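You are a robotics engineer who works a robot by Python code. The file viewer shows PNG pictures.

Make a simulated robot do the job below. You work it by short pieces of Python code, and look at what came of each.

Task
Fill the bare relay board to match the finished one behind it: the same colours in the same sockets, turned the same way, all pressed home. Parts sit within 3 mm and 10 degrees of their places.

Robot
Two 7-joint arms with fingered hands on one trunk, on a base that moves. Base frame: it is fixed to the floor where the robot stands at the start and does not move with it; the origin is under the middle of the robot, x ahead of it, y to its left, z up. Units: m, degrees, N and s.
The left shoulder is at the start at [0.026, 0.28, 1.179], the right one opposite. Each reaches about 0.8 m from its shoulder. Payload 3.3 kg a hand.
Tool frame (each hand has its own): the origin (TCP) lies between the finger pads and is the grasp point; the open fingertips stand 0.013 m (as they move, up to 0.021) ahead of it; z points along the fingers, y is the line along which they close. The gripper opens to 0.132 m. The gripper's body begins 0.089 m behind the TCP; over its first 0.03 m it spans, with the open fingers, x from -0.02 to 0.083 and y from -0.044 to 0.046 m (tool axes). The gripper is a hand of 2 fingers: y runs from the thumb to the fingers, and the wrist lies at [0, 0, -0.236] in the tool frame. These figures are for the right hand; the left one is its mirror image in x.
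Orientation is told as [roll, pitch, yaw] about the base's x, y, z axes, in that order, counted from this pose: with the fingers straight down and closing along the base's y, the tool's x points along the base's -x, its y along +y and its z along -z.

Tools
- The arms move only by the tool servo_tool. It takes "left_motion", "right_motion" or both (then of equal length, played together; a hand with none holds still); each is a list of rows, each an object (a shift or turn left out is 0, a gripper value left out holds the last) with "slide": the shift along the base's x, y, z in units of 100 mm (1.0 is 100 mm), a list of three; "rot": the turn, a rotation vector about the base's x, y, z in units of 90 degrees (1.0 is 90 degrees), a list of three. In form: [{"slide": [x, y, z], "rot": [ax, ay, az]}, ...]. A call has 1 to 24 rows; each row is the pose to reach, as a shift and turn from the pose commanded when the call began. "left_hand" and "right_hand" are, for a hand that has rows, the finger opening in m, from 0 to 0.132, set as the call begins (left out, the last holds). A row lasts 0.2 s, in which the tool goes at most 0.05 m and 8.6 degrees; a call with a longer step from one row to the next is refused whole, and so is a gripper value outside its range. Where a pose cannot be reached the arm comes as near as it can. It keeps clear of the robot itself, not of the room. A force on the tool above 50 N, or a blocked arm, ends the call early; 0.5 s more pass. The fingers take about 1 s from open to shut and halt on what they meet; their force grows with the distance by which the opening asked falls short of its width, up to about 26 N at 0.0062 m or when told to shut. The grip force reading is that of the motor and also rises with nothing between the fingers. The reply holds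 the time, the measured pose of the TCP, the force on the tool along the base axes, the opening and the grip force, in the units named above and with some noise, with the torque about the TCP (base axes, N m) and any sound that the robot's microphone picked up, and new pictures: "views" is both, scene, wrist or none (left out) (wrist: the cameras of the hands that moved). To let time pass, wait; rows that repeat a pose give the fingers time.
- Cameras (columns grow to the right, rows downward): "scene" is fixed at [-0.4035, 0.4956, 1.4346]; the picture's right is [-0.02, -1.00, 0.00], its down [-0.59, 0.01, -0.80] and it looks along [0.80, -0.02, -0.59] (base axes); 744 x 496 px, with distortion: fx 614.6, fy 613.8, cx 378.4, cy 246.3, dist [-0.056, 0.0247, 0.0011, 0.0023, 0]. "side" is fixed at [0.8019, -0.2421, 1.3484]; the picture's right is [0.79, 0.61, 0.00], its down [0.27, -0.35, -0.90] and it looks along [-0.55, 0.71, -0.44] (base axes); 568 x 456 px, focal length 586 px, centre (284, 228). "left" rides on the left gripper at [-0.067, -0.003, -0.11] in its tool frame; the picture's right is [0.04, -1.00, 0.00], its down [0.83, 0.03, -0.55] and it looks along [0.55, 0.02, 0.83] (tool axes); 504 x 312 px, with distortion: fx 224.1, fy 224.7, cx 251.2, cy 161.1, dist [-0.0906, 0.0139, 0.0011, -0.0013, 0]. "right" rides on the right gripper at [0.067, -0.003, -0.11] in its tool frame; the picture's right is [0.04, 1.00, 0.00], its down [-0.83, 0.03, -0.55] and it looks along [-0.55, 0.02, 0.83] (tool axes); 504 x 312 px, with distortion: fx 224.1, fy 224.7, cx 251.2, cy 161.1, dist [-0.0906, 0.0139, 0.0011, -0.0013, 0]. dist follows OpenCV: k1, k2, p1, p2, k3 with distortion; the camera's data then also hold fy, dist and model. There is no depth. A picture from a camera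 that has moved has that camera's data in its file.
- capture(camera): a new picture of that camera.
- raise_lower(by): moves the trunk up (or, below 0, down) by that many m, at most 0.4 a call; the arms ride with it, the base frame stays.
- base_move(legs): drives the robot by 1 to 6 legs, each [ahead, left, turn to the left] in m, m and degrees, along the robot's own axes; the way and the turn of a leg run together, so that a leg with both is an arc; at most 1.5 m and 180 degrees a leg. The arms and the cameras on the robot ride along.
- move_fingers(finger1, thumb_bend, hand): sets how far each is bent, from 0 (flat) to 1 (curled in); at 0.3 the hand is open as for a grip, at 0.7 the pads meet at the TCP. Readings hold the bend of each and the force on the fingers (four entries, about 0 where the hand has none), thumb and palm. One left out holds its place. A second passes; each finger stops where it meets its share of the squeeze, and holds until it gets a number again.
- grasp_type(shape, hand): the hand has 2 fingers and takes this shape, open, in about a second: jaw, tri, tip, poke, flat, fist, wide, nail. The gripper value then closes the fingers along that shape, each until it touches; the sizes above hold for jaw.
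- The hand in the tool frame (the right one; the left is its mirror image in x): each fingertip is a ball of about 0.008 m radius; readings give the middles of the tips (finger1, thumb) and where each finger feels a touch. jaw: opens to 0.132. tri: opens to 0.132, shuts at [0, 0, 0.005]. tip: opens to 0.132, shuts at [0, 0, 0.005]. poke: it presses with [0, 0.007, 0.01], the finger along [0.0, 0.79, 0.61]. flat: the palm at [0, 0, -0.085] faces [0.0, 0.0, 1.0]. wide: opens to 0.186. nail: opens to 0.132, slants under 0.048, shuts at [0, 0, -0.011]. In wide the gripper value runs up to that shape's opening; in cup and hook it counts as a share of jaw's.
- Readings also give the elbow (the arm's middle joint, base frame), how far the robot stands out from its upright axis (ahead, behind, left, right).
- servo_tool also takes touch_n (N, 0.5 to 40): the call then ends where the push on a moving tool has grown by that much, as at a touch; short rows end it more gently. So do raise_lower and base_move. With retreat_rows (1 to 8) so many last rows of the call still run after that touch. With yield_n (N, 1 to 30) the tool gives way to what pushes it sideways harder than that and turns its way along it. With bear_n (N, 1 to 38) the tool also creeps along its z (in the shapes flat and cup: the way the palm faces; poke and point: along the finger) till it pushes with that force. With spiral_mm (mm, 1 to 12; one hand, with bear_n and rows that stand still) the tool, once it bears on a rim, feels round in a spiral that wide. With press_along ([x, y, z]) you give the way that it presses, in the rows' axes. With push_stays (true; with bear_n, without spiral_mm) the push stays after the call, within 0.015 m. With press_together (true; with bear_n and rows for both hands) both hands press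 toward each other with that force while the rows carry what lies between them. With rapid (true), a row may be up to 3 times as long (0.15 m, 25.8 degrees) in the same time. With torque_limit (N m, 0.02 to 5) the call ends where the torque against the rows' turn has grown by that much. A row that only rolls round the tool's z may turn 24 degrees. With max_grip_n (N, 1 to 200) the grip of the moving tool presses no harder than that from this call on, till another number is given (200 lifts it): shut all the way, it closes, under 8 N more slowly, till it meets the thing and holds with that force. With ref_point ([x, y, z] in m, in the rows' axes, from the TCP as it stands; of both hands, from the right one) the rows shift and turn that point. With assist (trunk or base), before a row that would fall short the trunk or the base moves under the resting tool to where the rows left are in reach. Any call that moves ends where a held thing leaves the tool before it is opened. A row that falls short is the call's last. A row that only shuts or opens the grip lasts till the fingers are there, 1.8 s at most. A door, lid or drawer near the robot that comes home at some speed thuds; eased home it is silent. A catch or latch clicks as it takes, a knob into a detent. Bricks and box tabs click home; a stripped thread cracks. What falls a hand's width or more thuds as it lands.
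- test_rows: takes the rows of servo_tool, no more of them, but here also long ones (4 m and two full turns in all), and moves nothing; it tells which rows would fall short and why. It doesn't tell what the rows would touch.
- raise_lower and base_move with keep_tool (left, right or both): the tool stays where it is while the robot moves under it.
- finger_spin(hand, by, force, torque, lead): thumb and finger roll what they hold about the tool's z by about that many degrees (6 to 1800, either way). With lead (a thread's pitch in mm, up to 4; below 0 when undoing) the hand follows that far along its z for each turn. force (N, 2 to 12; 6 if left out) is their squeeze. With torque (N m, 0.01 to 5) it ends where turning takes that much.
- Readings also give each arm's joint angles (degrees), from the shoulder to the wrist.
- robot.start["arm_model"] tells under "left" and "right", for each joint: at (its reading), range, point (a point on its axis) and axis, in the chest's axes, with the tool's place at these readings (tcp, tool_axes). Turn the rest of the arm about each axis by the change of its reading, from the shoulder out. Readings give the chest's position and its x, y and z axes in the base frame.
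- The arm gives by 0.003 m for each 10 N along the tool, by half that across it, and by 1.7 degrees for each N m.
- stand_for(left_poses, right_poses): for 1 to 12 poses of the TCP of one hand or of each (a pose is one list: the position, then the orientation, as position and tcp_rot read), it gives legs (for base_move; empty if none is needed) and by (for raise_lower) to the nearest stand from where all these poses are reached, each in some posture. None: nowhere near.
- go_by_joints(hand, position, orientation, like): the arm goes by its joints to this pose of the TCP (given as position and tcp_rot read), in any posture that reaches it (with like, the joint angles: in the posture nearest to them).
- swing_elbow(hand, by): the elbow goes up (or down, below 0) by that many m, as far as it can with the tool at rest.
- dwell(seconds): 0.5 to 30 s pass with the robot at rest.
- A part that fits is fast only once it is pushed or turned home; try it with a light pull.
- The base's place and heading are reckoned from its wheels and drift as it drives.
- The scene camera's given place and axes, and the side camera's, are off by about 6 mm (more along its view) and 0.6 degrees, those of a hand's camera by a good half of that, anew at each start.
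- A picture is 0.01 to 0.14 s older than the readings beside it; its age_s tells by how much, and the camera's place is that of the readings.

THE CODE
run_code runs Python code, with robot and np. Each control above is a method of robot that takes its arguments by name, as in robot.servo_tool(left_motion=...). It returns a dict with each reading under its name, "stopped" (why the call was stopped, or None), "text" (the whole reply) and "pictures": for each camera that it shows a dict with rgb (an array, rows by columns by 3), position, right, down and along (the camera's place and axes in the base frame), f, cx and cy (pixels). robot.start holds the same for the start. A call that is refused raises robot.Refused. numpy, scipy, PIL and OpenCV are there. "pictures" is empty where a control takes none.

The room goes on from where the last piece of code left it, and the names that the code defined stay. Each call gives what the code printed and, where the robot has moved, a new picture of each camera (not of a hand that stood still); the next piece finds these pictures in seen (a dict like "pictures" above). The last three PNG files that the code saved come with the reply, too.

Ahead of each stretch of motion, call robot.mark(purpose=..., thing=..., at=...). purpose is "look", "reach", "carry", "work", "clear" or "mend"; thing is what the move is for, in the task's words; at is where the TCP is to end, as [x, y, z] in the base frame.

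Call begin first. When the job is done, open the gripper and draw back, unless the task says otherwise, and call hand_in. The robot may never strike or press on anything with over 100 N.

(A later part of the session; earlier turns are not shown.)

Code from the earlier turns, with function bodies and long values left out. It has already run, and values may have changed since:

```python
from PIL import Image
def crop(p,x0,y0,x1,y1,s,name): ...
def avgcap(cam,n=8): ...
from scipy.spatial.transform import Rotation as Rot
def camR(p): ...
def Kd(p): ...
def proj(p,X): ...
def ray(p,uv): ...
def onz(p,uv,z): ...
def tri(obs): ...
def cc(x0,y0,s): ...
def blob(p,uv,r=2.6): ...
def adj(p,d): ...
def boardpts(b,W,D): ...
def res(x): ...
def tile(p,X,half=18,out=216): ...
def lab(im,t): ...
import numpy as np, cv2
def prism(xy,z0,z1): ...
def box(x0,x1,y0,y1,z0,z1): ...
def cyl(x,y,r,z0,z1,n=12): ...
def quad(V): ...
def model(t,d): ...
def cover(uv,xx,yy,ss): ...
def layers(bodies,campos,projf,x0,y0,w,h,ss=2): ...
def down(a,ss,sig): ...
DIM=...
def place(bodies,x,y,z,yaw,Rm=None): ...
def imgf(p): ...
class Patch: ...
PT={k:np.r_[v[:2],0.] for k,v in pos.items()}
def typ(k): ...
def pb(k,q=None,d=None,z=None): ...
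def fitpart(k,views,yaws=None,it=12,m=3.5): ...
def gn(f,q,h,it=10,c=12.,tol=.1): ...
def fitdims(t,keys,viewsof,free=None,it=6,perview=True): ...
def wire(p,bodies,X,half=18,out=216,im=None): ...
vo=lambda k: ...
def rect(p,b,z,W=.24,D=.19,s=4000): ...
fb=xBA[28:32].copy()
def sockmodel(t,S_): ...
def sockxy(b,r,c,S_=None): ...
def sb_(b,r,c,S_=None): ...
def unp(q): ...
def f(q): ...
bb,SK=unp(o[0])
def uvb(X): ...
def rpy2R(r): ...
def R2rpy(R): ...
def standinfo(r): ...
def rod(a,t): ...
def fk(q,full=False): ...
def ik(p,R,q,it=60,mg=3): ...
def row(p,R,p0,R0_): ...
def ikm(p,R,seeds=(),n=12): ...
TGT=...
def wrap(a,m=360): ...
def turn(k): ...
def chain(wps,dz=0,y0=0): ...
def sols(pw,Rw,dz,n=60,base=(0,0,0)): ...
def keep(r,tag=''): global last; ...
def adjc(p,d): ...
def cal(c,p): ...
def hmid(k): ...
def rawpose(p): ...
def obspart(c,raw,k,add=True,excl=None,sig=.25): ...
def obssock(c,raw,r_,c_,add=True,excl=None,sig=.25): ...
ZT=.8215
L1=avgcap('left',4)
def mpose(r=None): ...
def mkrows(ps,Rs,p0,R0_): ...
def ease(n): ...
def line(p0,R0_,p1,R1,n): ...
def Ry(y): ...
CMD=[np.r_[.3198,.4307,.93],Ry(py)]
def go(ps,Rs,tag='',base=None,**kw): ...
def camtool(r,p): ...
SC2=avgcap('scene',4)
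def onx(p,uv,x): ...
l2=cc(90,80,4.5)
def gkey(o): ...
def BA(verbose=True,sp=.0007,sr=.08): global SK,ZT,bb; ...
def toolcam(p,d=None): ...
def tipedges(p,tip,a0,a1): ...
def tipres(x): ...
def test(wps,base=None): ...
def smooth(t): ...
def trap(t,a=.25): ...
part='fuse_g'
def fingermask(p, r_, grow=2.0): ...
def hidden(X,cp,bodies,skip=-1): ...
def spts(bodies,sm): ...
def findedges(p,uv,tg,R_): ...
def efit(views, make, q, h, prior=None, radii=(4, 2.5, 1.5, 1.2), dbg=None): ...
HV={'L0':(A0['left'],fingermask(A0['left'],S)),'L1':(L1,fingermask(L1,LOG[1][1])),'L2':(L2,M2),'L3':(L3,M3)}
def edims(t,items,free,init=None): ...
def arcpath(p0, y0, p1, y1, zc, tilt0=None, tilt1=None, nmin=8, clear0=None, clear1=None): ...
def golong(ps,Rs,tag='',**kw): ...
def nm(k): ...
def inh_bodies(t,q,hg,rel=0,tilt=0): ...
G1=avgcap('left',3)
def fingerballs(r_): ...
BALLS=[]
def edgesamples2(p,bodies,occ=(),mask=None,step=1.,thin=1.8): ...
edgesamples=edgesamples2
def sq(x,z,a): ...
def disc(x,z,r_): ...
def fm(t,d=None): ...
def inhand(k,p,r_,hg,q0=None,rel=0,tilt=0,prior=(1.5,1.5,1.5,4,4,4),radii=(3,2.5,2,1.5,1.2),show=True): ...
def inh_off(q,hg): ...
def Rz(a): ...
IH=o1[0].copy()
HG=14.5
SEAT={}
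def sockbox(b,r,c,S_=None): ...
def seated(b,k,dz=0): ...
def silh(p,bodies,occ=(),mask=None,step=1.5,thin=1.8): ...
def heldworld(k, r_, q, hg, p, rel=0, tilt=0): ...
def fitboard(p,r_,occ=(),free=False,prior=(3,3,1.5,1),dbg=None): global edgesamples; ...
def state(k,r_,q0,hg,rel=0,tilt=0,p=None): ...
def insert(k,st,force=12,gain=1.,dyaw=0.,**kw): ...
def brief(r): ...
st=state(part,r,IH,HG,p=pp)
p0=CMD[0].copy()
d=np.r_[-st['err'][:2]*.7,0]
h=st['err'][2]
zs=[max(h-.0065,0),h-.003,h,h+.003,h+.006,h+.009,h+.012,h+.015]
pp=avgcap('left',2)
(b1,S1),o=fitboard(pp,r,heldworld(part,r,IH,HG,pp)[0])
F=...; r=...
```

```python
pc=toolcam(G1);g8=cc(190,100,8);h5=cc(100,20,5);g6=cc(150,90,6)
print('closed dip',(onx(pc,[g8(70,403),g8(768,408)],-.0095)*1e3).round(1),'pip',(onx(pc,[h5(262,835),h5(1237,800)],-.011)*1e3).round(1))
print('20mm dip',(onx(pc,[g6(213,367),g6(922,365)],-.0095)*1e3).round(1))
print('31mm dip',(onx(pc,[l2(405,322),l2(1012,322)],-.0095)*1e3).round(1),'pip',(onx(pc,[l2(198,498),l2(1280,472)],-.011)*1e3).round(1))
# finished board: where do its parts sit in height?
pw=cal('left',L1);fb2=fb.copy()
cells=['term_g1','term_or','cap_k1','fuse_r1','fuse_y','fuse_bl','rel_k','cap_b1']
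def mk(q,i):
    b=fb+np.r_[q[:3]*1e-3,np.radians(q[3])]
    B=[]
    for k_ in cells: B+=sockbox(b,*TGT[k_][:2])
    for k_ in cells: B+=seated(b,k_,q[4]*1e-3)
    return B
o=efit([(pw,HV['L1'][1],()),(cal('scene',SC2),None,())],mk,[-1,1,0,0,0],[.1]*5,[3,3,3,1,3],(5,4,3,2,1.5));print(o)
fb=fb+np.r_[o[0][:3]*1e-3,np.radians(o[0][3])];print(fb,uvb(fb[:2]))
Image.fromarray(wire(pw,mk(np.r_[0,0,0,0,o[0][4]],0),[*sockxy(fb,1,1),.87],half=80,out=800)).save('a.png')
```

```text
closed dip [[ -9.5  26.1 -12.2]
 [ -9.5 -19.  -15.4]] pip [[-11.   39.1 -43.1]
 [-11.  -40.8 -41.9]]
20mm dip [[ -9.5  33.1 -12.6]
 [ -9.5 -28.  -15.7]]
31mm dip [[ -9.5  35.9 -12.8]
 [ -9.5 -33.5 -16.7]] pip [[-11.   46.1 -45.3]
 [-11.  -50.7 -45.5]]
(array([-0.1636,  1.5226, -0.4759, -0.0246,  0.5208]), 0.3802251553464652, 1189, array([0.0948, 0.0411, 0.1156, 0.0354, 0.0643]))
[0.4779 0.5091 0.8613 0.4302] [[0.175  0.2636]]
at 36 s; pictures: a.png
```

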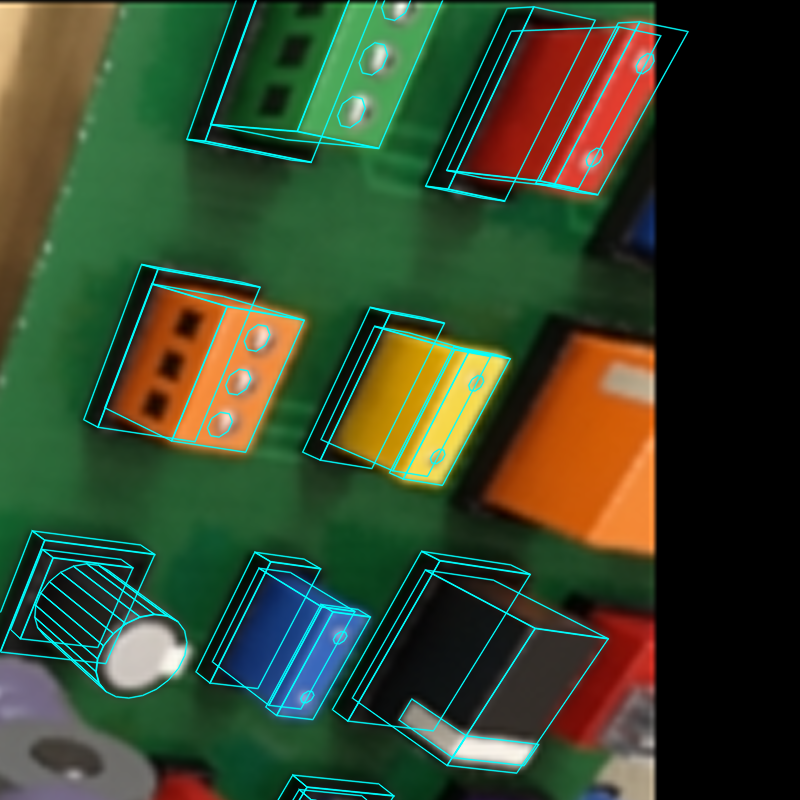

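```python
def fingerpts(w):
    y=w/2+7.7;P_=[];Rr=[]
    for sg,ys,dy,dz,py_ in[(1,[8.6,17.5,22.2,40],[26.1,33.1,36,49],[-12.2,-12.6,-12.8,-14],[39.1,44,46.3,54]),(-1,[7.9,17.8,25.5,40],[19,28,33.5,45],[-15.4,-15.7,-16.7,-17],[40.8,46.5,50.7,58])]:
        tip=np.array([0,sg*y,5.3]);dip=np.array([0,sg*np.interp(y,ys,dy),np.interp(y,ys,dz)]);pip=np.array([0,sg*np.interp(y,ys,py_),-44])
        for A_,B_,r0,r1_ in[(tip,dip,8.3,9),(dip,pip,9,10.5),(pip,np.array([0,sg*32,-92]),11,12)]:
            for s in np.linspace(0,1,9): P_.append(A_+(B_-A_)*s);Rr.append(r0+(r1_-r0)*s)
    return np.array(P_)*1e-3,np.array(Rr)*1e-3
def pdist(X,t,x,y,z,yaw):
    L=(X-[x,y,z])@Rz(yaw)*1e3;d=DIM.get(t)
    def bx(cx,l,w,h): return np.linalg.norm(np.maximum(np.abs(L-[cx,0,h/2])-[l/2,w/2,h/2],0),axis=1)
    if t=='cap': return np.hypot(np.maximum(np.hypot(L[:,0],L[:,1])-d[2]/2,0),np.maximum(L[:,2]-d[3],0))*1e-3
    if t=='reg': return np.minimum(bx(0,*d[:3]),bx((d[3]+d[4])/2,d[4]-d[3],14,d[2]+d[6]))*1e-3
    if t=='fboard': return bx(0,218,163,40)*1e-3
    if t=='bboard': return bx(0,220,168,21)*1e-3
    return bx(0,*d[:3])*1e-3
def clear(p,R,w,seat,loose,board=False):
    P_,Rr=fingerpts(w);X=P_@R.T+p;by=np.degrees(bb[3])-90;out=[(99,'')]
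    for k in seat: out.append(((pdist(X,typ(k),*sockxy(bb,*TGT[k][:2]),bb[2]+.0005,by+TGT[k][2])-Rr).min()*1e3,k))
    for k in loose: out.append(((pdist(X,typ(k),*PT[k][:2],ZT,PT[k][2])-Rr).min()*1e3,k))
    if board:
        out.append(((pdist(X,'fboard',*fb[:2],ZT,by)-Rr).min()*1e3,'finished board'));out.append(((pdist(X,'bboard',*bb[:2],ZT,by)-Rr).min()*1e3,'bare board'))
        for k in TGT: out.append(((pdist(X,typ(k),*sockxy(fb,*TGT[k][:2]),fb[2]+.0005,by+TGT[k][2])-Rr).min()*1e3,'F:'+k))
    m=min(out);return round(float(m[0]),1),m[1]
TGT['cap_k1']=(3,0,0);TGT['cap_k2']=(0,2,90);TGT['cap_b1']=(3,4,-90);TGT['cap_b2']=(2,3,180)
WID={'fuse':6.8,'term':12.6,'rel':15.4,'cap':14.6,'reg':17.1}
GH={'fuse':16.,'term':15.,'rel':20.5,'cap':20.5,'reg':13.5}
order=['fuse_g','reg_r','fuse_y','rel_b2','rel_b1','rel_k','cap_b1','cap_k1','term_g2','term_gy','reg_p2','reg_p1','fuse_r2','fuse_r1','fuse_bl','rel_or','term_g1','term_or','cap_b2','cap_k2']
BY=np.degrees(bb[3])-90
for i,k_ in enumerate(order[1:],1):
    t_=typ(k_);s=f'{k_:8s} turn {turn(k_):5.0f}'
    for yp_ in([180,0] if t_!='cap' else [180,0,90,270]):
        s+=f' | place {BY+yp_:4.0f} '+str(clear(np.r_[sockxy(bb,*TGT[k_][:2]),bb[2]+(GH[t_]+5-1.5)*1e-3],Ry(BY+yp_),WID[t_]+5,order[:i],[]))
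        s+=f' pick {BY+yp_-turn(k_):4.0f} '+str(clear(np.r_[PT[k_][:2],ZT+(GH[t_]+5)*1e-3],Ry(BY+yp_-turn(k_)),WID[t_]+11,order[:i],order[i+1:],True))
    print(s)
```

```text
reg_r    turn   144 | place  115 (75.3, 'fuse_g') pick  -29 (18.9, 'term_g2') | place  -65 (76.8, 'fuse_g') pick -209 (20.8, 'term_g2')
fuse_y   turn    79 | place  115 (46.1, 'reg_r') pick   36 (24.9, 'finished board') | place  -65 (42.0, 'reg_r') pick -144 (24.0, 'finished board')
rel_b2   turn    44 | place  115 (2.9, 'fuse_g') pick   71 (53.3, 'cap_k1') | place  -65 (5.7, 'fuse_g') pick -109 (54.3, 'cap_k1')
rel_b1   turn     1 | place  115 (26.0, 'fuse_y') pick  114 (15.7, 'cap_k1') | place  -65 (27.1, 'fuse_y') pick  -66 (10.7, 'cap_k1')
rel_k    turn  -122 | place  115 (1.3, 'reg_r') pick  236 (21.2, 'term_gy') | place  -65 (-1.5, 'reg_r') pick   56 (23.8, 'term_gy')
cap_b1   turn   104 | place  115 (-3.4, 'rel_b2') pick   10 (50.6, 'bare board') | place  -65 (-0.2, 'rel_b2') pick -170 (53.8, 'bare board') | place   25 (22.2, 'rel_b2') pick  -80 (76.8, 'bare board') | place  205 (22.2, 'rel_b2') pick  100 (75.3, 'bare board')
cap_k1   turn   -31 | place  115 (-3.4, 'rel_b1') pick  145 (99.0, '') | place  -65 (-0.2, 'rel_b1') pick  -35 (99.0, '') | place   25 (22.2, 'rel_b1') pick   55 (99.0, '') | place  205 (22.2, 'rel_b1') pick  235 (99.0, '')
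term_g2  turn    -7 | place  115 (4.3, 'fuse_g') pick  122 (42.9, 'finished board') | place  -65 (-0.0, 'fuse_g') pick  -58 (45.1, 'finished board')
term_gy  turn    -1 | place  115 (25.6, 'term_g2') pick  116 (3.3, 'finished board') | place  -65 (25.0, 'fuse_g') pick  -64 (0.7, 'finished board')
reg_p2   turn   -76 | place  115 (19.9, 'rel_k') pick  190 (38.3, 'fuse_r2') | place  -65 (20.3, 'rel_k') pick   10 (39.5, 'fuse_r2')
reg_p1   turn    -2 | place  115 (19.9, 'rel_k') pick  117 (3.7, 'fuse_r2') | place  -65 (20.3, 'rel_k') pick  -63 (6.3, 'term_g1')
fuse_r2  turn    55 | place  115 (0.8, 'term_gy') pick   59 (61.3, 'finished board') | place  -65 (5.0, 'term_gy') pick -121 (63.1, 'finished board')
fuse_r1  turn    49 | place  115 (0.9, 'rel_b1') pick   66 (4.0, 'finished board') | place  -65 (-4.1, 'rel_b1') pick -114 (1.3, 'finished board')
fuse_bl  turn    -0 | place  115 (0.9, 'rel_k') pick  115 (25.6, 'term_g1') | place  -65 (-4.1, 'rel_k') pick  -65 (29.9, 'term_g1')
rel_or   turn   178 | place  115 (1.3, 'reg_p1') pick  -63 (1.3, 'finished board') | place  -65 (-1.5, 'reg_p1') pick -243 (-3.2, 'finished board')
term_g1  turn   140 | place  115 (4.3, 'fuse_r1') pick  -25 (33.9, 'term_or') | place  -65 (-0.0, 'fuse_r1') pick -205 (38.2, 'term_or')
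term_or  turn   -89 | place  115 (4.3, 'fuse_y') pick  204 (99.0, '') | place  -65 (-0.0, 'fuse_y') pick   24 (99.0, '')
cap_b2   turn    83 | place  115 (1.7, 'reg_p2') pick   32 (42.4, 'finished board') | place  -65 (-1.3, 'reg_p2') pick -148 (43.1, 'finished board') | place   25 (-4.5, 'rel_k') pick  -58 (13.5, 'finished board') | place  205 (-4.5, 'rel_b2') pick  122 (10.4, 'finished board')
cap_k2   turn    50 | place  115 (6.1, 'fuse_bl') pick   65 (10.7, 'finished board') | place  -65 (3.1, 'fuse_bl') pick -115 (13.8, 'finished board') | place   25 (2.1, 'term_or') pick  -25 (51.4, 'finished board') | place  205 (2.1, 'term_gy') pick  155 (51.4, 'finished board')
at 36 s; pictures: none, as the robot has not moved
```

```python
robot.mark(purpose='clear',thing='green fuse',at=list(CMD[0]))
r=go([CMD[0]-[0,0,.001]]*2,[CMD[1]]*2,'open',left_hand=.028,views='wrist')
SEAT['fuse_g']=1
crop(r['pictures']['left'],190,100,310,190,8,'a.png')
assert not r.get('heard') and r['left_opening']>.02
CMD[0]=np.array(r['left_position']);YAW=[115.]
part='reg_r'
def hover(k,gy,zc=.893,dh=.022,tilt=None,**kw):
    gp=np.r_[PT[k][:2],ZT+(GH[typ(k)]+5.3)*1e-3]
    robot.mark(purpose='reach',thing=nm(k),at=list(gp))
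    ps,Rs=arcpath(CMD[0],YAW[0],gp+[0,0,dh],gy,zc,TILT[0],tilt)
    r=golong(ps,Rs,'hover',views='wrist',**kw);YAW[0]=gy;TILT[0]=tilt;return r
TILT=[None]
r=hover(part,151.,zc=.885)
def others(k): return [b for kk in PT if kk!=k and kk not in SEAT for b in place(fm(typ(kk)),*PT[kk][:2],ZT,PT[kk][2])]
def locate(k,r_,n=3,p=None):
    p=p or avgcap('left',n);pw=cal('left',p);m=fingermask(p,r_,1.5)
    mk=lambda q,i:place(fm(typ(k)),q[0]*1e-3,q[1]*1e-3,ZT,q[2]);D=[]
    o=efit([(pw,m,())],mk,PT[k]*[1e3,1e3,1],[.1,.1,.5],[3,3,6],(5,4,2.5,1.5,1.2),D)
    q=o[0]*[1e-3,1e-3,1];print(k,'seen at',q,'shift',(o[0]-PT[k]*[1e3,1e3,1]).round(1),'rms',round(o[1],2),'n',o[2],'sd',o[3].round(2))
    X=np.r_[q[:2],ZT+.012];im=tile(pw,X,32,448);c=proj(pw,X)[0]
    for a in proj(pw,spts(mk(o[0],0),D[0][2])): cv2.circle(im,tuple(((a-c)*7+223.5).round().astype(int)),1,(0,255,255),-1)
    return q,im,p
DIM['reg'][5]=14.5
q,im,Lh=locate(part,r);Image.fromarray(im).save('b.png')
```

```text
t 36.6 stop  p [0.1842 0.4759 0.8531] rot [0.1, -0.1, 115.0] F [0.0, -0.2, 0.1] Fm None open 0.0287 grip 0.0 q [  66   80 -120  109  -38  -20  -44] HEARD None
t 38.9 stop  p [0.2664 0.4136 0.8635] rot [0.3, 0.0, 151.2] F [0.0, 0.3, -0.3] Fm None open 0.0277 grip 0.1 q [  68   64 -110  104  -52  -18    7] HEARD None
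reg_r seen at [  0.2644   0.4146 151.7154] shift [-1.8  0.8  0.9] rms 0.29 n 137 sd [0.06 0.06 0.45]
at 39 s; pictures: scene, left, side, a.png, b.png
```

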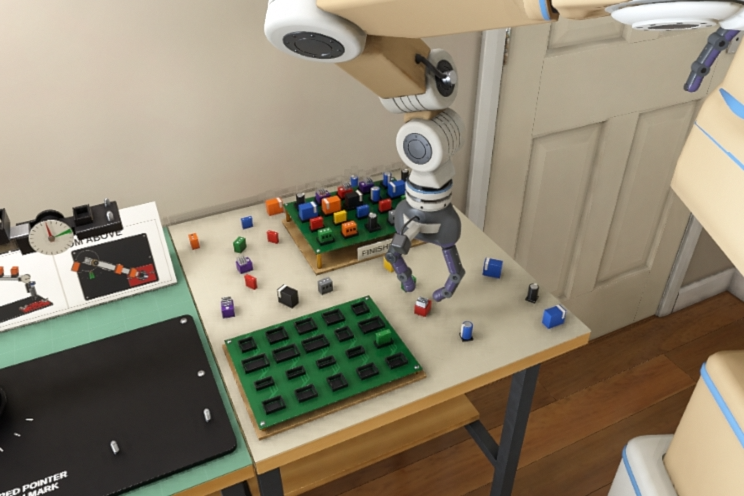

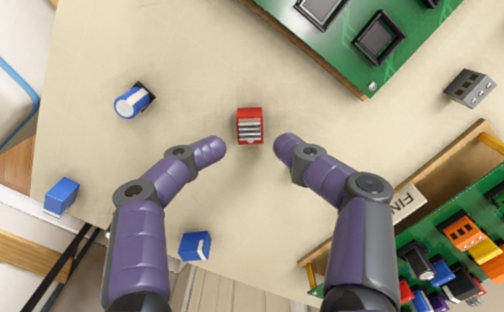

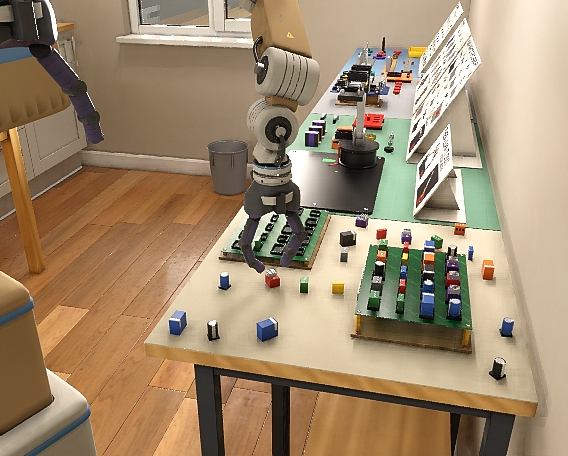

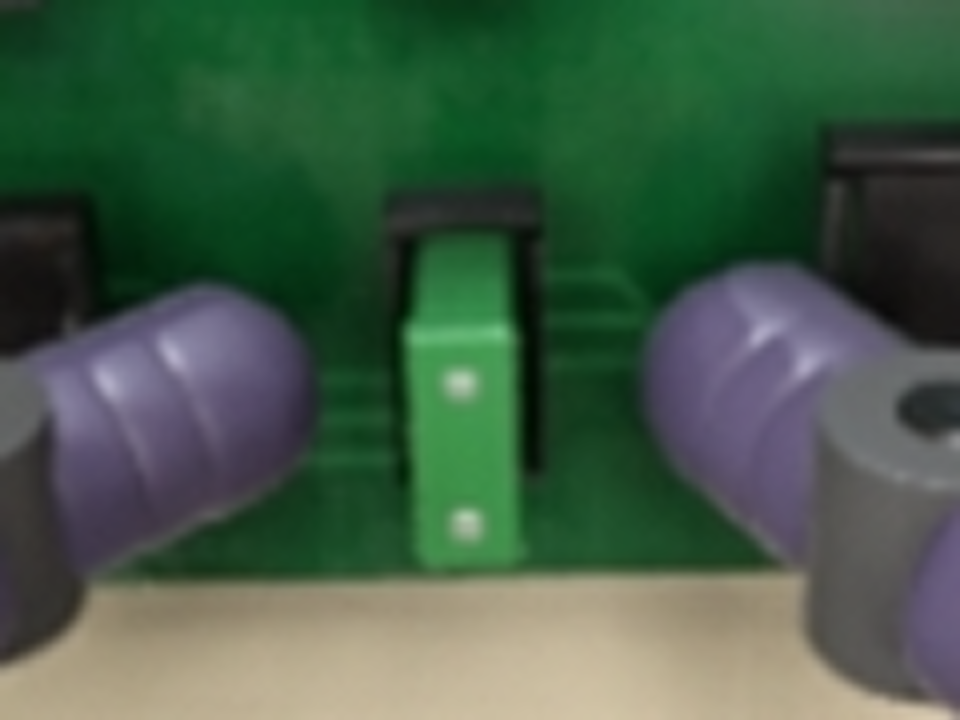

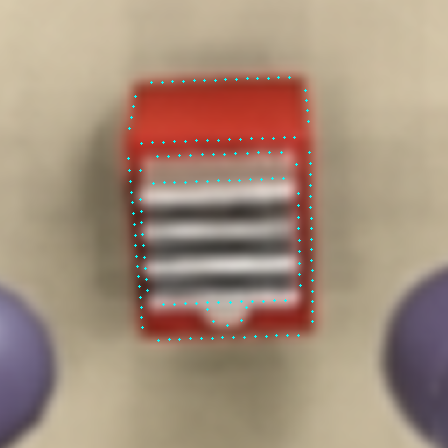

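```python
def camtcp(p):
    pc=toolcam(p);pw=cal('left',p);R=camR(pw).T@camR(pc);return pw['position']-R@pc['position'],R
def grasp(k,q,p,rel,grip=20,dz=0.,side=0.,along=0.):
    # rel: the part's yaw minus the hand's yaw
    tw,Rw=camtcp(p);gy=YAW[0]+wrap(q[2]-rel-YAW[0]);T=Rot.from_rotvec(TILT[0] if TILT[0] is not None else [0,0,0]).as_matrix();R1=T@Ry(gy)
    tipc=np.r_[q[:2],ZT+(GH[typ(k)]+dz)*1e-3]+Rz(gy)@[along*1e-3,side*1e-3,0]
    gp=tipc-R1@[0,0,.0053];tz=.5*(tw[2]-.0006)+.5*CMD[0][2]
    d=gp-np.r_[tw[:2],tz];p0=CMD[0].copy();print('shift',(d*1e3).round(1),'yaw',round(gy,1))
    ps=[p0+d*[a,a,b] for a,b in[(.8,.2),(1,.6),(1,.9),(1,1)]]
    r=go(ps,[R1]*4,'down',views='wrist');YAW[0]=gy;PT[k]=q.copy()
    if r['stopped'] or abs(r['left_ft_force'][2])>3: print('CONTACT?');return None
    global PRE
    PRE=(r,r['pictures']['left'])
    r=go([CMD[0]],[CMD[1]],'close',left_hand=0.,max_grip_n=grip,views='wrist');print(r['left_fingertips'],r.get('left_touch'))
    return r
part='reg_r';REL=0
r=grasp(part,q,Lh,REL)
HG=GH[typ(part)]
o0,i0=inhand(part,PRE[1],PRE[0],HG,rel=REL);print(o0[0].round(1),o0[1:3])
G1=avgcap('left',3);o1,i1=inhand(part,G1,r,HG,q0=o0[0]+[0,1,2,0,0,0],rel=REL);print(o1[0].round(1),o1[1:3])
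Image.fromarray(np.hstack([i0,i1])).save('a.png')
```

```text
shift [ -1.    0.8 -22.5] yaw 151.7
t 40.0 stop  p [0.2651 0.4147 0.8408] rot [0.0, -0.3, 151.7] F [0.3, -0.4, 0.7] Fm None open 0.0277 grip 0.1 q [  66   62 -113  100  -48  -19    6] HEARD None
t 41.1 stop  p [0.2652 0.4144 0.8407] rot [0.0, -0.3, 151.6] F [0.7, 0.2, 0.3] Fm [-0.06, 0.21, 0.38] open 0.0129 grip 20.2 q [  66   62 -113  100  -48  -19    6] HEARD None
[[0.0, 0.0144, 0.0053], [0.0003, -0.0139, 0.0047]] [[0.0003, 0.01, 0.0049], [0.0002, -0.0088, 0.0056]]
[-0.6 -0.3 -2.3  1.7 -2.  -1.4] (0.36172227254607253, 244)
[-1.5  0.1 -2.9 -1.  -6.2  0.8] (0.25004017348544016, 188)
at 41 s; pictures: scene, left, side, a.png
```

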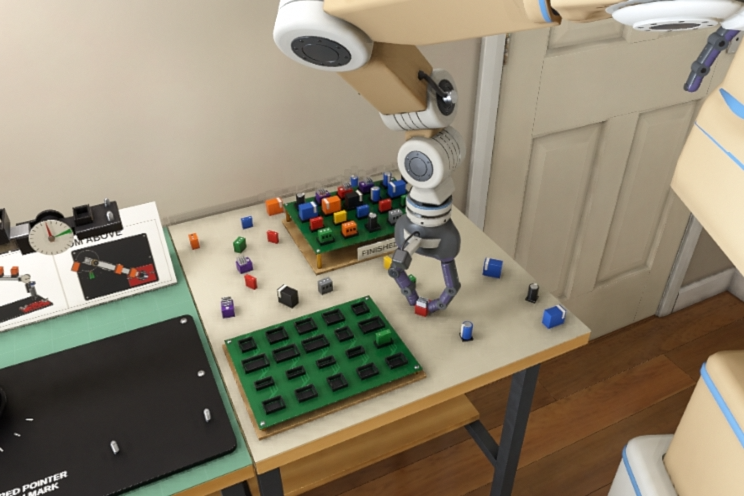

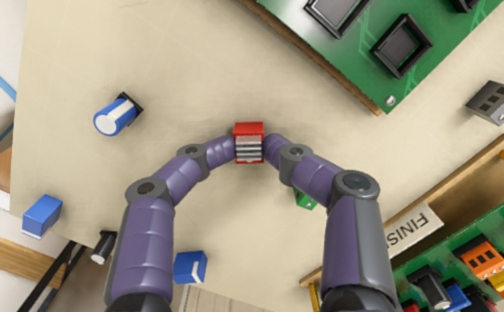

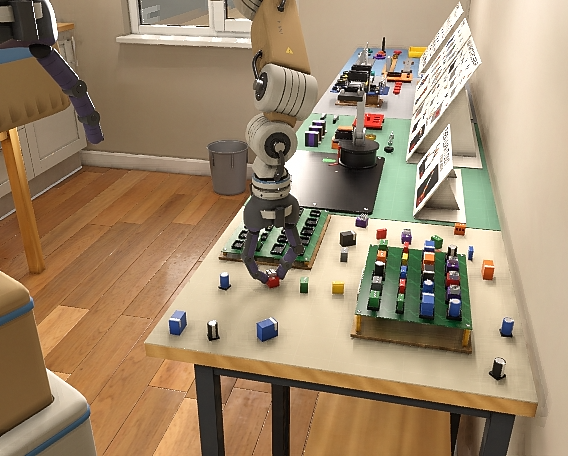

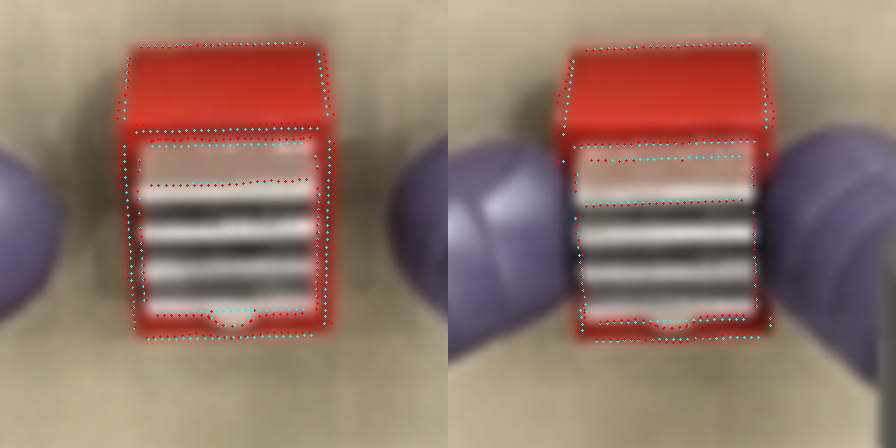

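```python
def inhand(k,p,r_,hg,q0=None,rel=0,tilt=0,prior=(1.,1.,.6,2.5,1.2,2.5),radii=(3,2.5,2,1.5,1.2)):
    global edgesamples
    pc=toolcam(p);t=typ(k);BALLS[:]=fingerballs(r_);D=[]
    def es(p,b,occ=(),mask=None):
        sm=edgesamples2(p,b,occ,mask)
        if t=='reg' and len(sm): sm=sm[sm[:,0]==0]
        return sm
    edgesamples=es
    try: o=efit([(pc,None,())],lambda q,i:inh_bodies(t,q,hg,rel,tilt),np.zeros(6) if q0 is None else q0,[.1]*3+[.5]*3,np.array(prior)*.5,radii,D)
    finally: BALLS[:]=[];edgesamples=edgesamples2
    X=[0,0,.008];im=tile(pc,X,36,432);c=proj(pc,X)[0]
    if D:
        for a,b,w in zip(proj(pc,spts(inh_bodies(t,o[0],hg,rel,tilt),D[0][2])),D[0][3],D[0][5]):
            cv2.circle(im,tuple(((a-c)*6+215.5).round().astype(int)),1,(0,255,255),-1)
    return o,im
def held(k,r_,rel,tilt=0,rise=.7):
    hg=GH[typ(k)]
    o0,i0=inhand(k,PRE[1],PRE[0],hg,rel=rel,tilt=tilt,prior=(1.5,1.5,.3,.2,.2,2.5));print('before',o0[0].round(1),round(o0[1],2),o0[2])
    G=avgcap('left',3);o1,i1=inhand(k,G,r_,hg,q0=o0[0]+[0,.7,rise,0,0,0],rel=rel,tilt=tilt);print('held  ',o1[0].round(1),round(o1[1],2),o1[2])
    return o1[0],np.hstack([i0,i1])
IH,im=held(part,r,REL);Image.fromarray(im).save('a.png')
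def carry(k,IH,rel,yp,zc=.897,tilt=0,**kw):
    # yp: nominal hand yaw at the board (unwrapped)
    hg=GH[typ(k)];rr,cc_,ty=TGT[k];m=180 if typ(k)=='fuse' else 360
    y=yp+wrap(np.degrees(bb[3])-90+ty-rel-IH[5]-yp,m);assert abs(y-yp)<25,(y,yp)
    tv=None if not tilt else Rz(y)@[0,np.radians(tilt),0]
    tp=np.r_[sockxy(bb,rr,cc_),bb[2]+.0115]-Rz(y)@inh_off(IH,hg,tilt)
    robot.mark(purpose='carry',thing=nm(k),at=list(tp-[0,0,.011]))
    ps,Rs=arcpath(CMD[0],YAW[0],tp,y,zc,TILT[0],tv)
    r=golong(ps,Rs,'carry',views='wrist',**kw);YAW[0]=y;TILT[0]=tv;return r
def inh_off(q,hg,tilt=0):
    Rm=Rot.from_euler('xyz',q[3:6],degrees=True).as_matrix();return (Rm@[0,0,-hg]+q[:3]-[0,0,5])*1e-3
s=sockxy(bb,3,2);test([([*CMD[0][:2],.89],152),([*((s+CMD[0][:2])/2),.895],223),([*s,.895],294.6),([*s,.853],294.6)])
```

```text
before [ 0.8 -0.6 -0.   0.   0.  -0.4] 0.3 142
held   [ 0.8  0.2  0.4 -0.3  0.3 -0.2] 0.25 111
every row is in reach
at 41 s; pictures: scene, side, a.png
```

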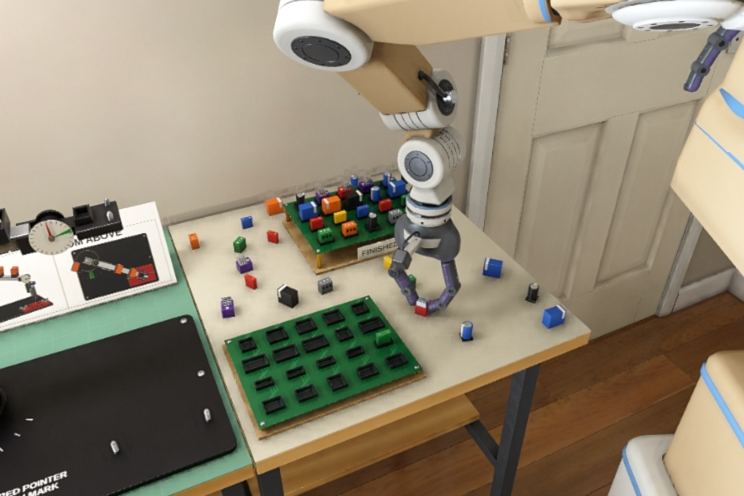

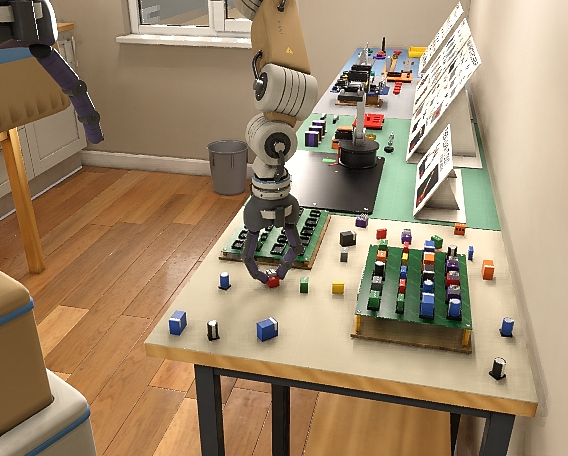

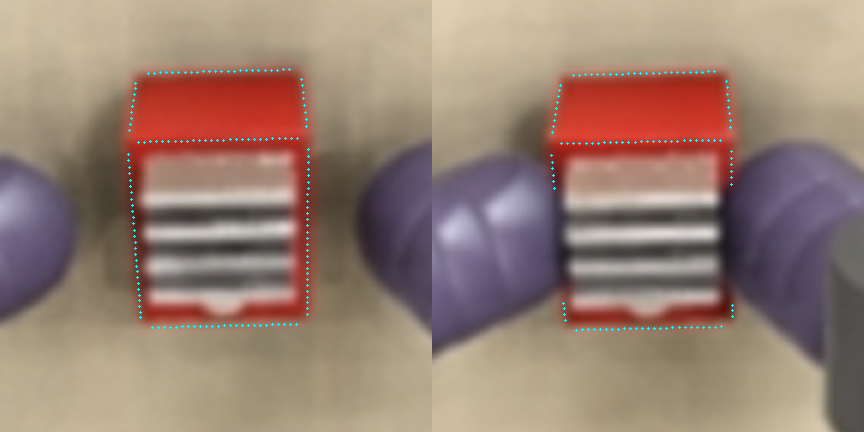

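```python
r=carry(part,IH,REL,294.6)
st=state(part,r,IH,HG,rel=REL,p=avgcap('left',3));Image.fromarray(st['im']).save('a.png')
```

```text
t 41.8 stop  p [0.2642 0.4144 0.8498] rot [-0.1, -0.3, 151.6] F [-1.0, -0.6, -0.1] Fm None open 0.0129 grip 20.3 q [  68   63 -113  102  -49  -19    7] HEARD None
t 47.2 stop  p [0.2163 0.5832 0.8665] rot [-0.2, -0.1, -65.3] F [0.3, 0.5, -0.7] Fm None open 0.0129 grip 19.8 q [  63   82 -109   86  -44   -1  119] HEARD None
in hand [ 1.   0.5  0.6 -0.9 -0.1 -0.5] 0.15 102 | board [ 0.98 -0.81 -0.15 -0.18] 0.32 678 | err u,v,z mm [ 0.2  -0.94 11.31] yaw -0.2 lean u,v [0. 1.]
at 47 s; pictures: scene, left, side, a.png
```

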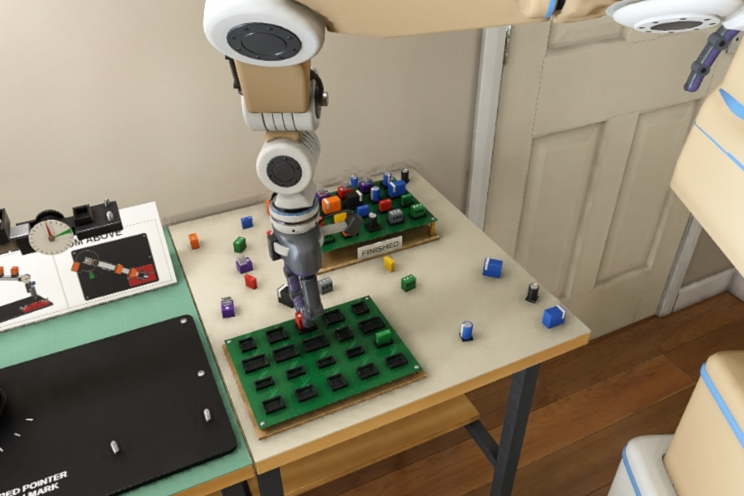

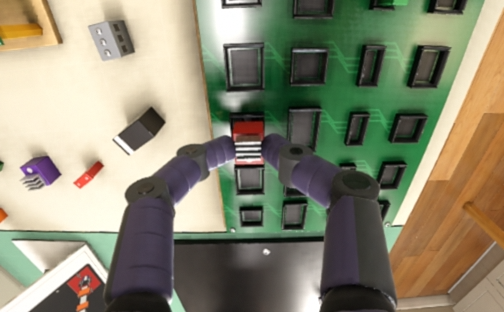

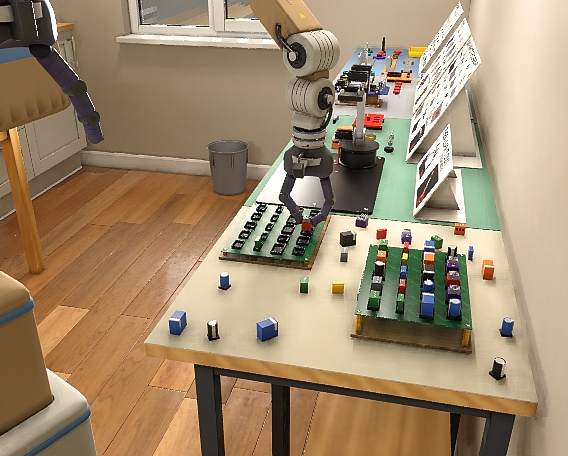

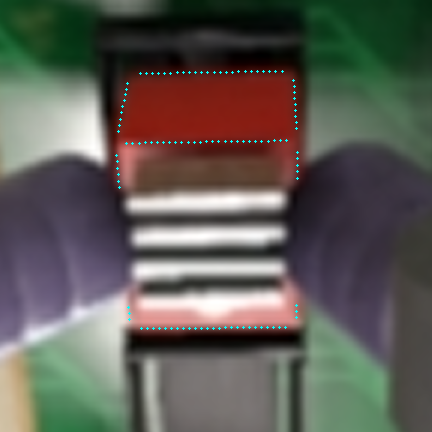

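```python
def golong(ps,Rs,tag='',**kw):
    while len(ps)>24:
        h=max(3,len(ps)-24) if len(ps)<30 else len(ps)//2
        r=go(ps[:h],Rs[:h],tag,**dict(kw,views='none'));ps,Rs=ps[h:],Rs[h:]
        if r['stopped']: return r
    return go(ps,Rs,tag,**kw)
def press(k,st,force=12):
    assert np.abs(st['err'][:2]).max()<.003 and abs(st['yaw'])<4
    robot.mark(purpose='work',thing=nm(k),at=list(CMD[0]-st['err']))
    r=insert(k,st,force=force,gain=.9,dyaw=st['yaw']*.7);YAW[0]-=st['yaw']*.7
    return r.get('heard')=='snap'
def release(k,w,lift=0.):
    robot.mark(purpose='clear',thing=nm(k),at=list(CMD[0]+[0,0,lift]))
    r=go([CMD[0]],[CMD[1]],'open',left_hand=w,views='wrist');SEAT[k]=1
    im=tile(toolcam(r['pictures']['left']),[0,0,.008],36,432)
    assert not r.get('heard') and r['left_opening']>w-.003
    CMD[0]=np.array(r['left_position'])
    if lift:
        r=go([CMD[0]+[0,0,lift*a] for a in(.25,.7,1)],[CMD[1]]*3,'up',views='none');assert not r.get('heard')
    return im
ok=press(part,st)
if ok:
    im0=release(part,.022)
    part='fuse_y';r=hover(part,216.,zc=.89,left_hand=.018)
    q,im,Lh=locate(part,r);Image.fromarray(np.hstack([im0,im[8:-8]])).save('a.png')
```

```text
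t 49.3 stop stopped in row 8 (left hand): the force on the tool changed  p [0.2158 0.5838 0.8567] rot [-0.1, 0.0, -65.3] F [-0.7, -0.4, 3.9] Fm None open 0.0136 grip 20.0 q [  61   80 -109   84  -42    0  119] HEARD snap
sank 10.6 of 11.3
t 50.4 stop  p [0.2175 0.5835 0.8543] rot [-0.2, 0.0, -65.3] F [0.4, -0.4, 1.1] Fm [0.06, -0.13, 2.18] open 0.0214 grip 0.1 q [  61   80 -109   84  -42    0  119] HEARD None
t 53.9 stop  p [0.3662 0.4604 0.8662] rot [0.0, 0.0, -144.1] F [-0.5, 0.5, -0.9] Fm None open 0.0183 grip 0.0 q [  72   53 -109   74  -55   -2   58] HEARD None
fuse_y seen at [   0.3667    0.4592 -144.3226] shift [-0.  -0.2 -0.1] rms 0.25 n 64 sd [0.1  0.08 0.62]
at 54 s; pictures: scene, left, side, a.png
```

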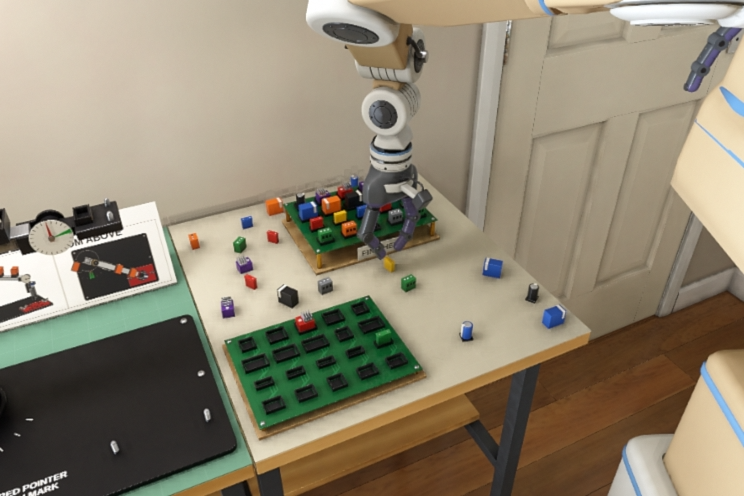

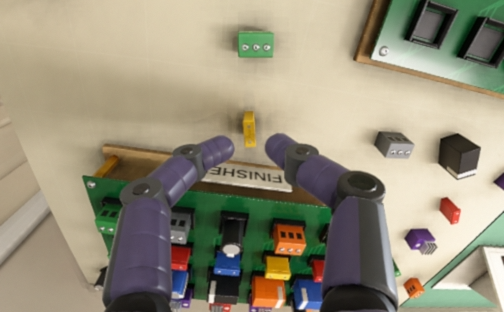

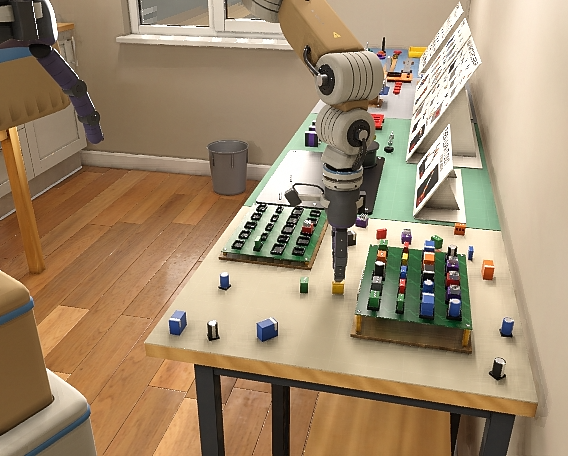

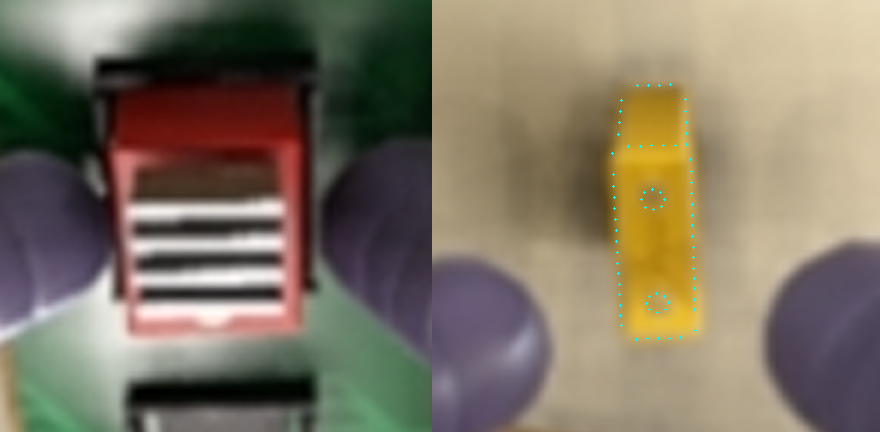

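```python
def release(k,w,lift=0.):
    robot.mark(purpose='clear',thing=nm(k),at=list(CMD[0]+[0,0,lift]))
    F=last['left_ft_force'][2];up=float(np.clip((F-1.2)/3500,0,.0008))
    r=go([CMD[0]+[0,0,up]]*2,[CMD[1]]*2,'open',left_hand=w,views='wrist');SEAT[k]=1
    im=tile(toolcam(r['pictures']['left']),[0,0,.008],36,432)
    assert not r.get('heard') and r['left_opening']>w-.003
    CMD[0]=np.array(r['left_position'])
    if lift:
        r=go([CMD[0]+[0,0,lift*a] for a in(.25,.7,1)],[CMD[1]]*3,'up',views='none');assert not r.get('heard')
    return im
def pickcarry(k,q,Lh,rel,yp,grip=16,rise=.7,**kw):
    global IH,HG,st,r
    r=grasp(k,q,Lh,rel,grip=grip,**kw);HG=GH[typ(k)]
    assert r is not None and WID[typ(k)]-6.5<r['left_opening']*1e3<WID[typ(k)]+1.5
    IH,im=held(k,r,rel,rise=rise);Image.fromarray(im).save('a.png')
    assert np.abs(IH[3:]).max()<7
    r=carry(k,IH,rel,yp);assert not r['stopped']
    st=state(k,r,IH,HG,rel=rel,p=avgcap('left',3));Image.fromarray(np.hstack([im,st['im']])).save('a.png')
REL=0;pickcarry(part,q,Lh,REL,294.6,rise=2.)
```

```text
shift [  0.8   0.2 -22.1] yaw 215.7
t 55.0 stop  p [0.3673 0.4599 0.8435] rot [0.0, 0.0, -144.1] F [0.8, -0.1, -1.4] Fm None open 0.0183 grip 0.1 q [  69   51 -109   70  -52   -1   57] HEARD None
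t 56.1 stop  p [0.3674 0.46   0.8437] rot [0.0, 0.1, -144.1] F [-1.3, -0.4, 0.1] Fm [0.09, 0.15, 0.17] open 0.0043 grip 15.8 q [  69   51 -109   70  -52   -1   57] HEARD None
[[0.0001, 0.0089, 0.005], [-0.0006, -0.0099, 0.0041]] [[0.0, 0.0046, 0.0047], [0.0, -0.0037, 0.0039]]
before [-0.3 -0.6 -0.  -0.  -0.   1.5] 0.3 110
held   [ 0.3 -0.1  1.7 -2.5 -0.3  0.2] 0.36 77
t 59.8 stop  p [0.1308 0.5893 0.8703] rot [-0.4, 0.0, -65.7] F [0.1, 0.5, -0.2] Fm None open 0.0041 grip 16.0 q [  58   94 -114   96  -34   -3  114] HEARD None
in hand [ 0.2  0.1  1.6 -2.  -0.1  1. ] 0.26 80 | board [ 0.46 -0.29 -0.55 -0.05] 0.3 609 | err u,v,z mm [ 0.95 -1.08 14.18] yaw 0.8 lean u,v [-0.1  2.3]
at 60 s; pictures: scene, left, side, a.png
```

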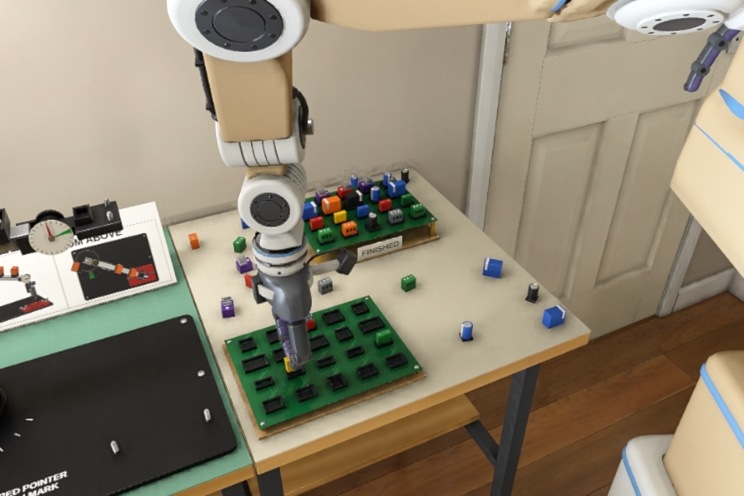

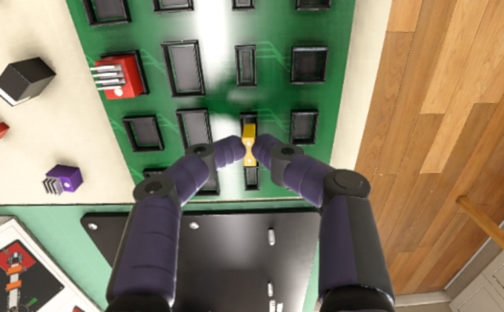

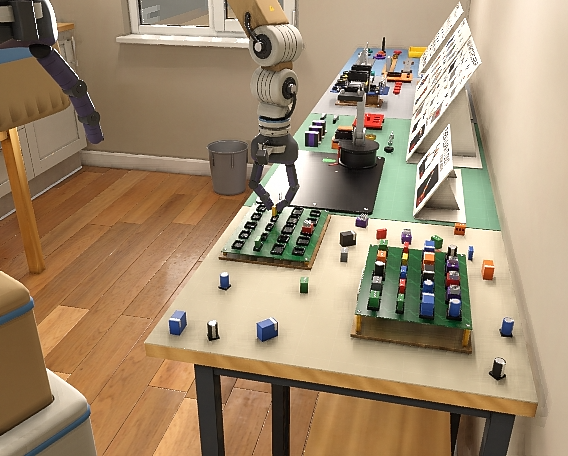

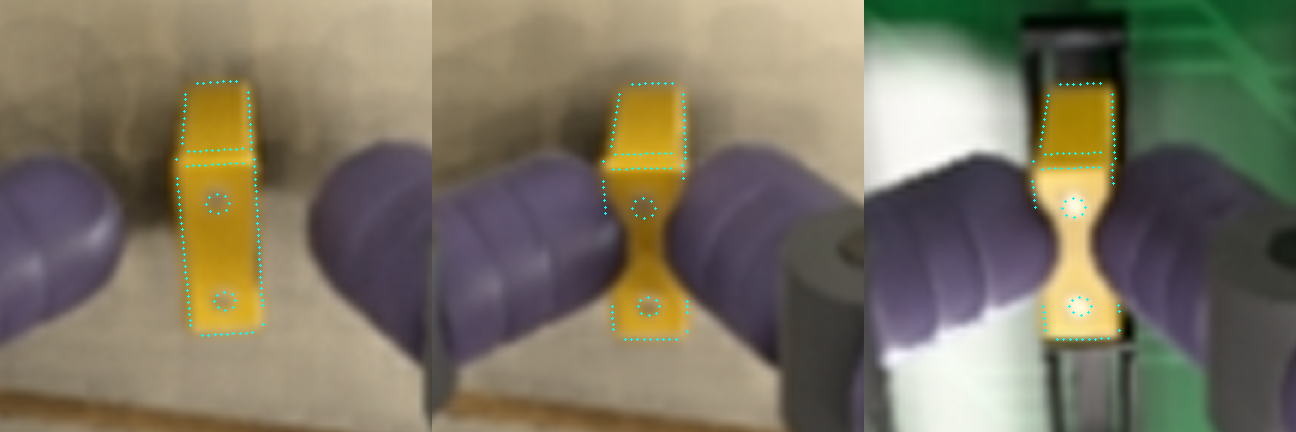

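```python
def nexthover(k,gy,im0=None,**kw):
    global part,q,Lh,r
    part=k;r=hover(k,gy,**kw);q,im,Lh=locate(k,r)
    Image.fromarray(np.hstack([im0,im[8:-8]]) if im0 is not None else im).save('a.png')
ok=press(part,st,force=10)
if ok:
    im0=release(part,.026)
    nexthover('rel_b2',251.,im0,zc=.893)
```

```text
t 61.7 stop stopped in row 7 (left hand): the force on the tool changed  p [0.1306 0.5904 0.8553] rot [0.0, -0.3, -66.5] F [-0.2, -4.1, 2.0] Fm None open 0.0042 grip 16.6 q [  56   91 -116   94  -30   -2  114] HEARD snap
sank 13.2 of 14.2
t 62.9 stop  p [0.1309 0.5913 0.8545] rot [0.0, -0.2, -66.4] F [-1.0, -0.6, -0.7] Fm None open 0.0277 grip 0.0 q [  56   91 -116   94  -30   -2  114] HEARD None
t 65.9 stop  p [0.3499 0.2945 0.8702] rot [-0.3, -0.2, -109.2] F [-0.9, 0.4, 0.4] Fm None open 0.0276 grip 0.1 q [  70   39 -102   91  -65  -16  121] HEARD None
rel_b2 seen at [ 0.3498  0.2959 69.4508] shift [-0.5 -1.  -1.6] rms 0.22 n 114 sd [0.06 0.06 0.39]
at 66 s; pictures: scene, left, side, a.png
```

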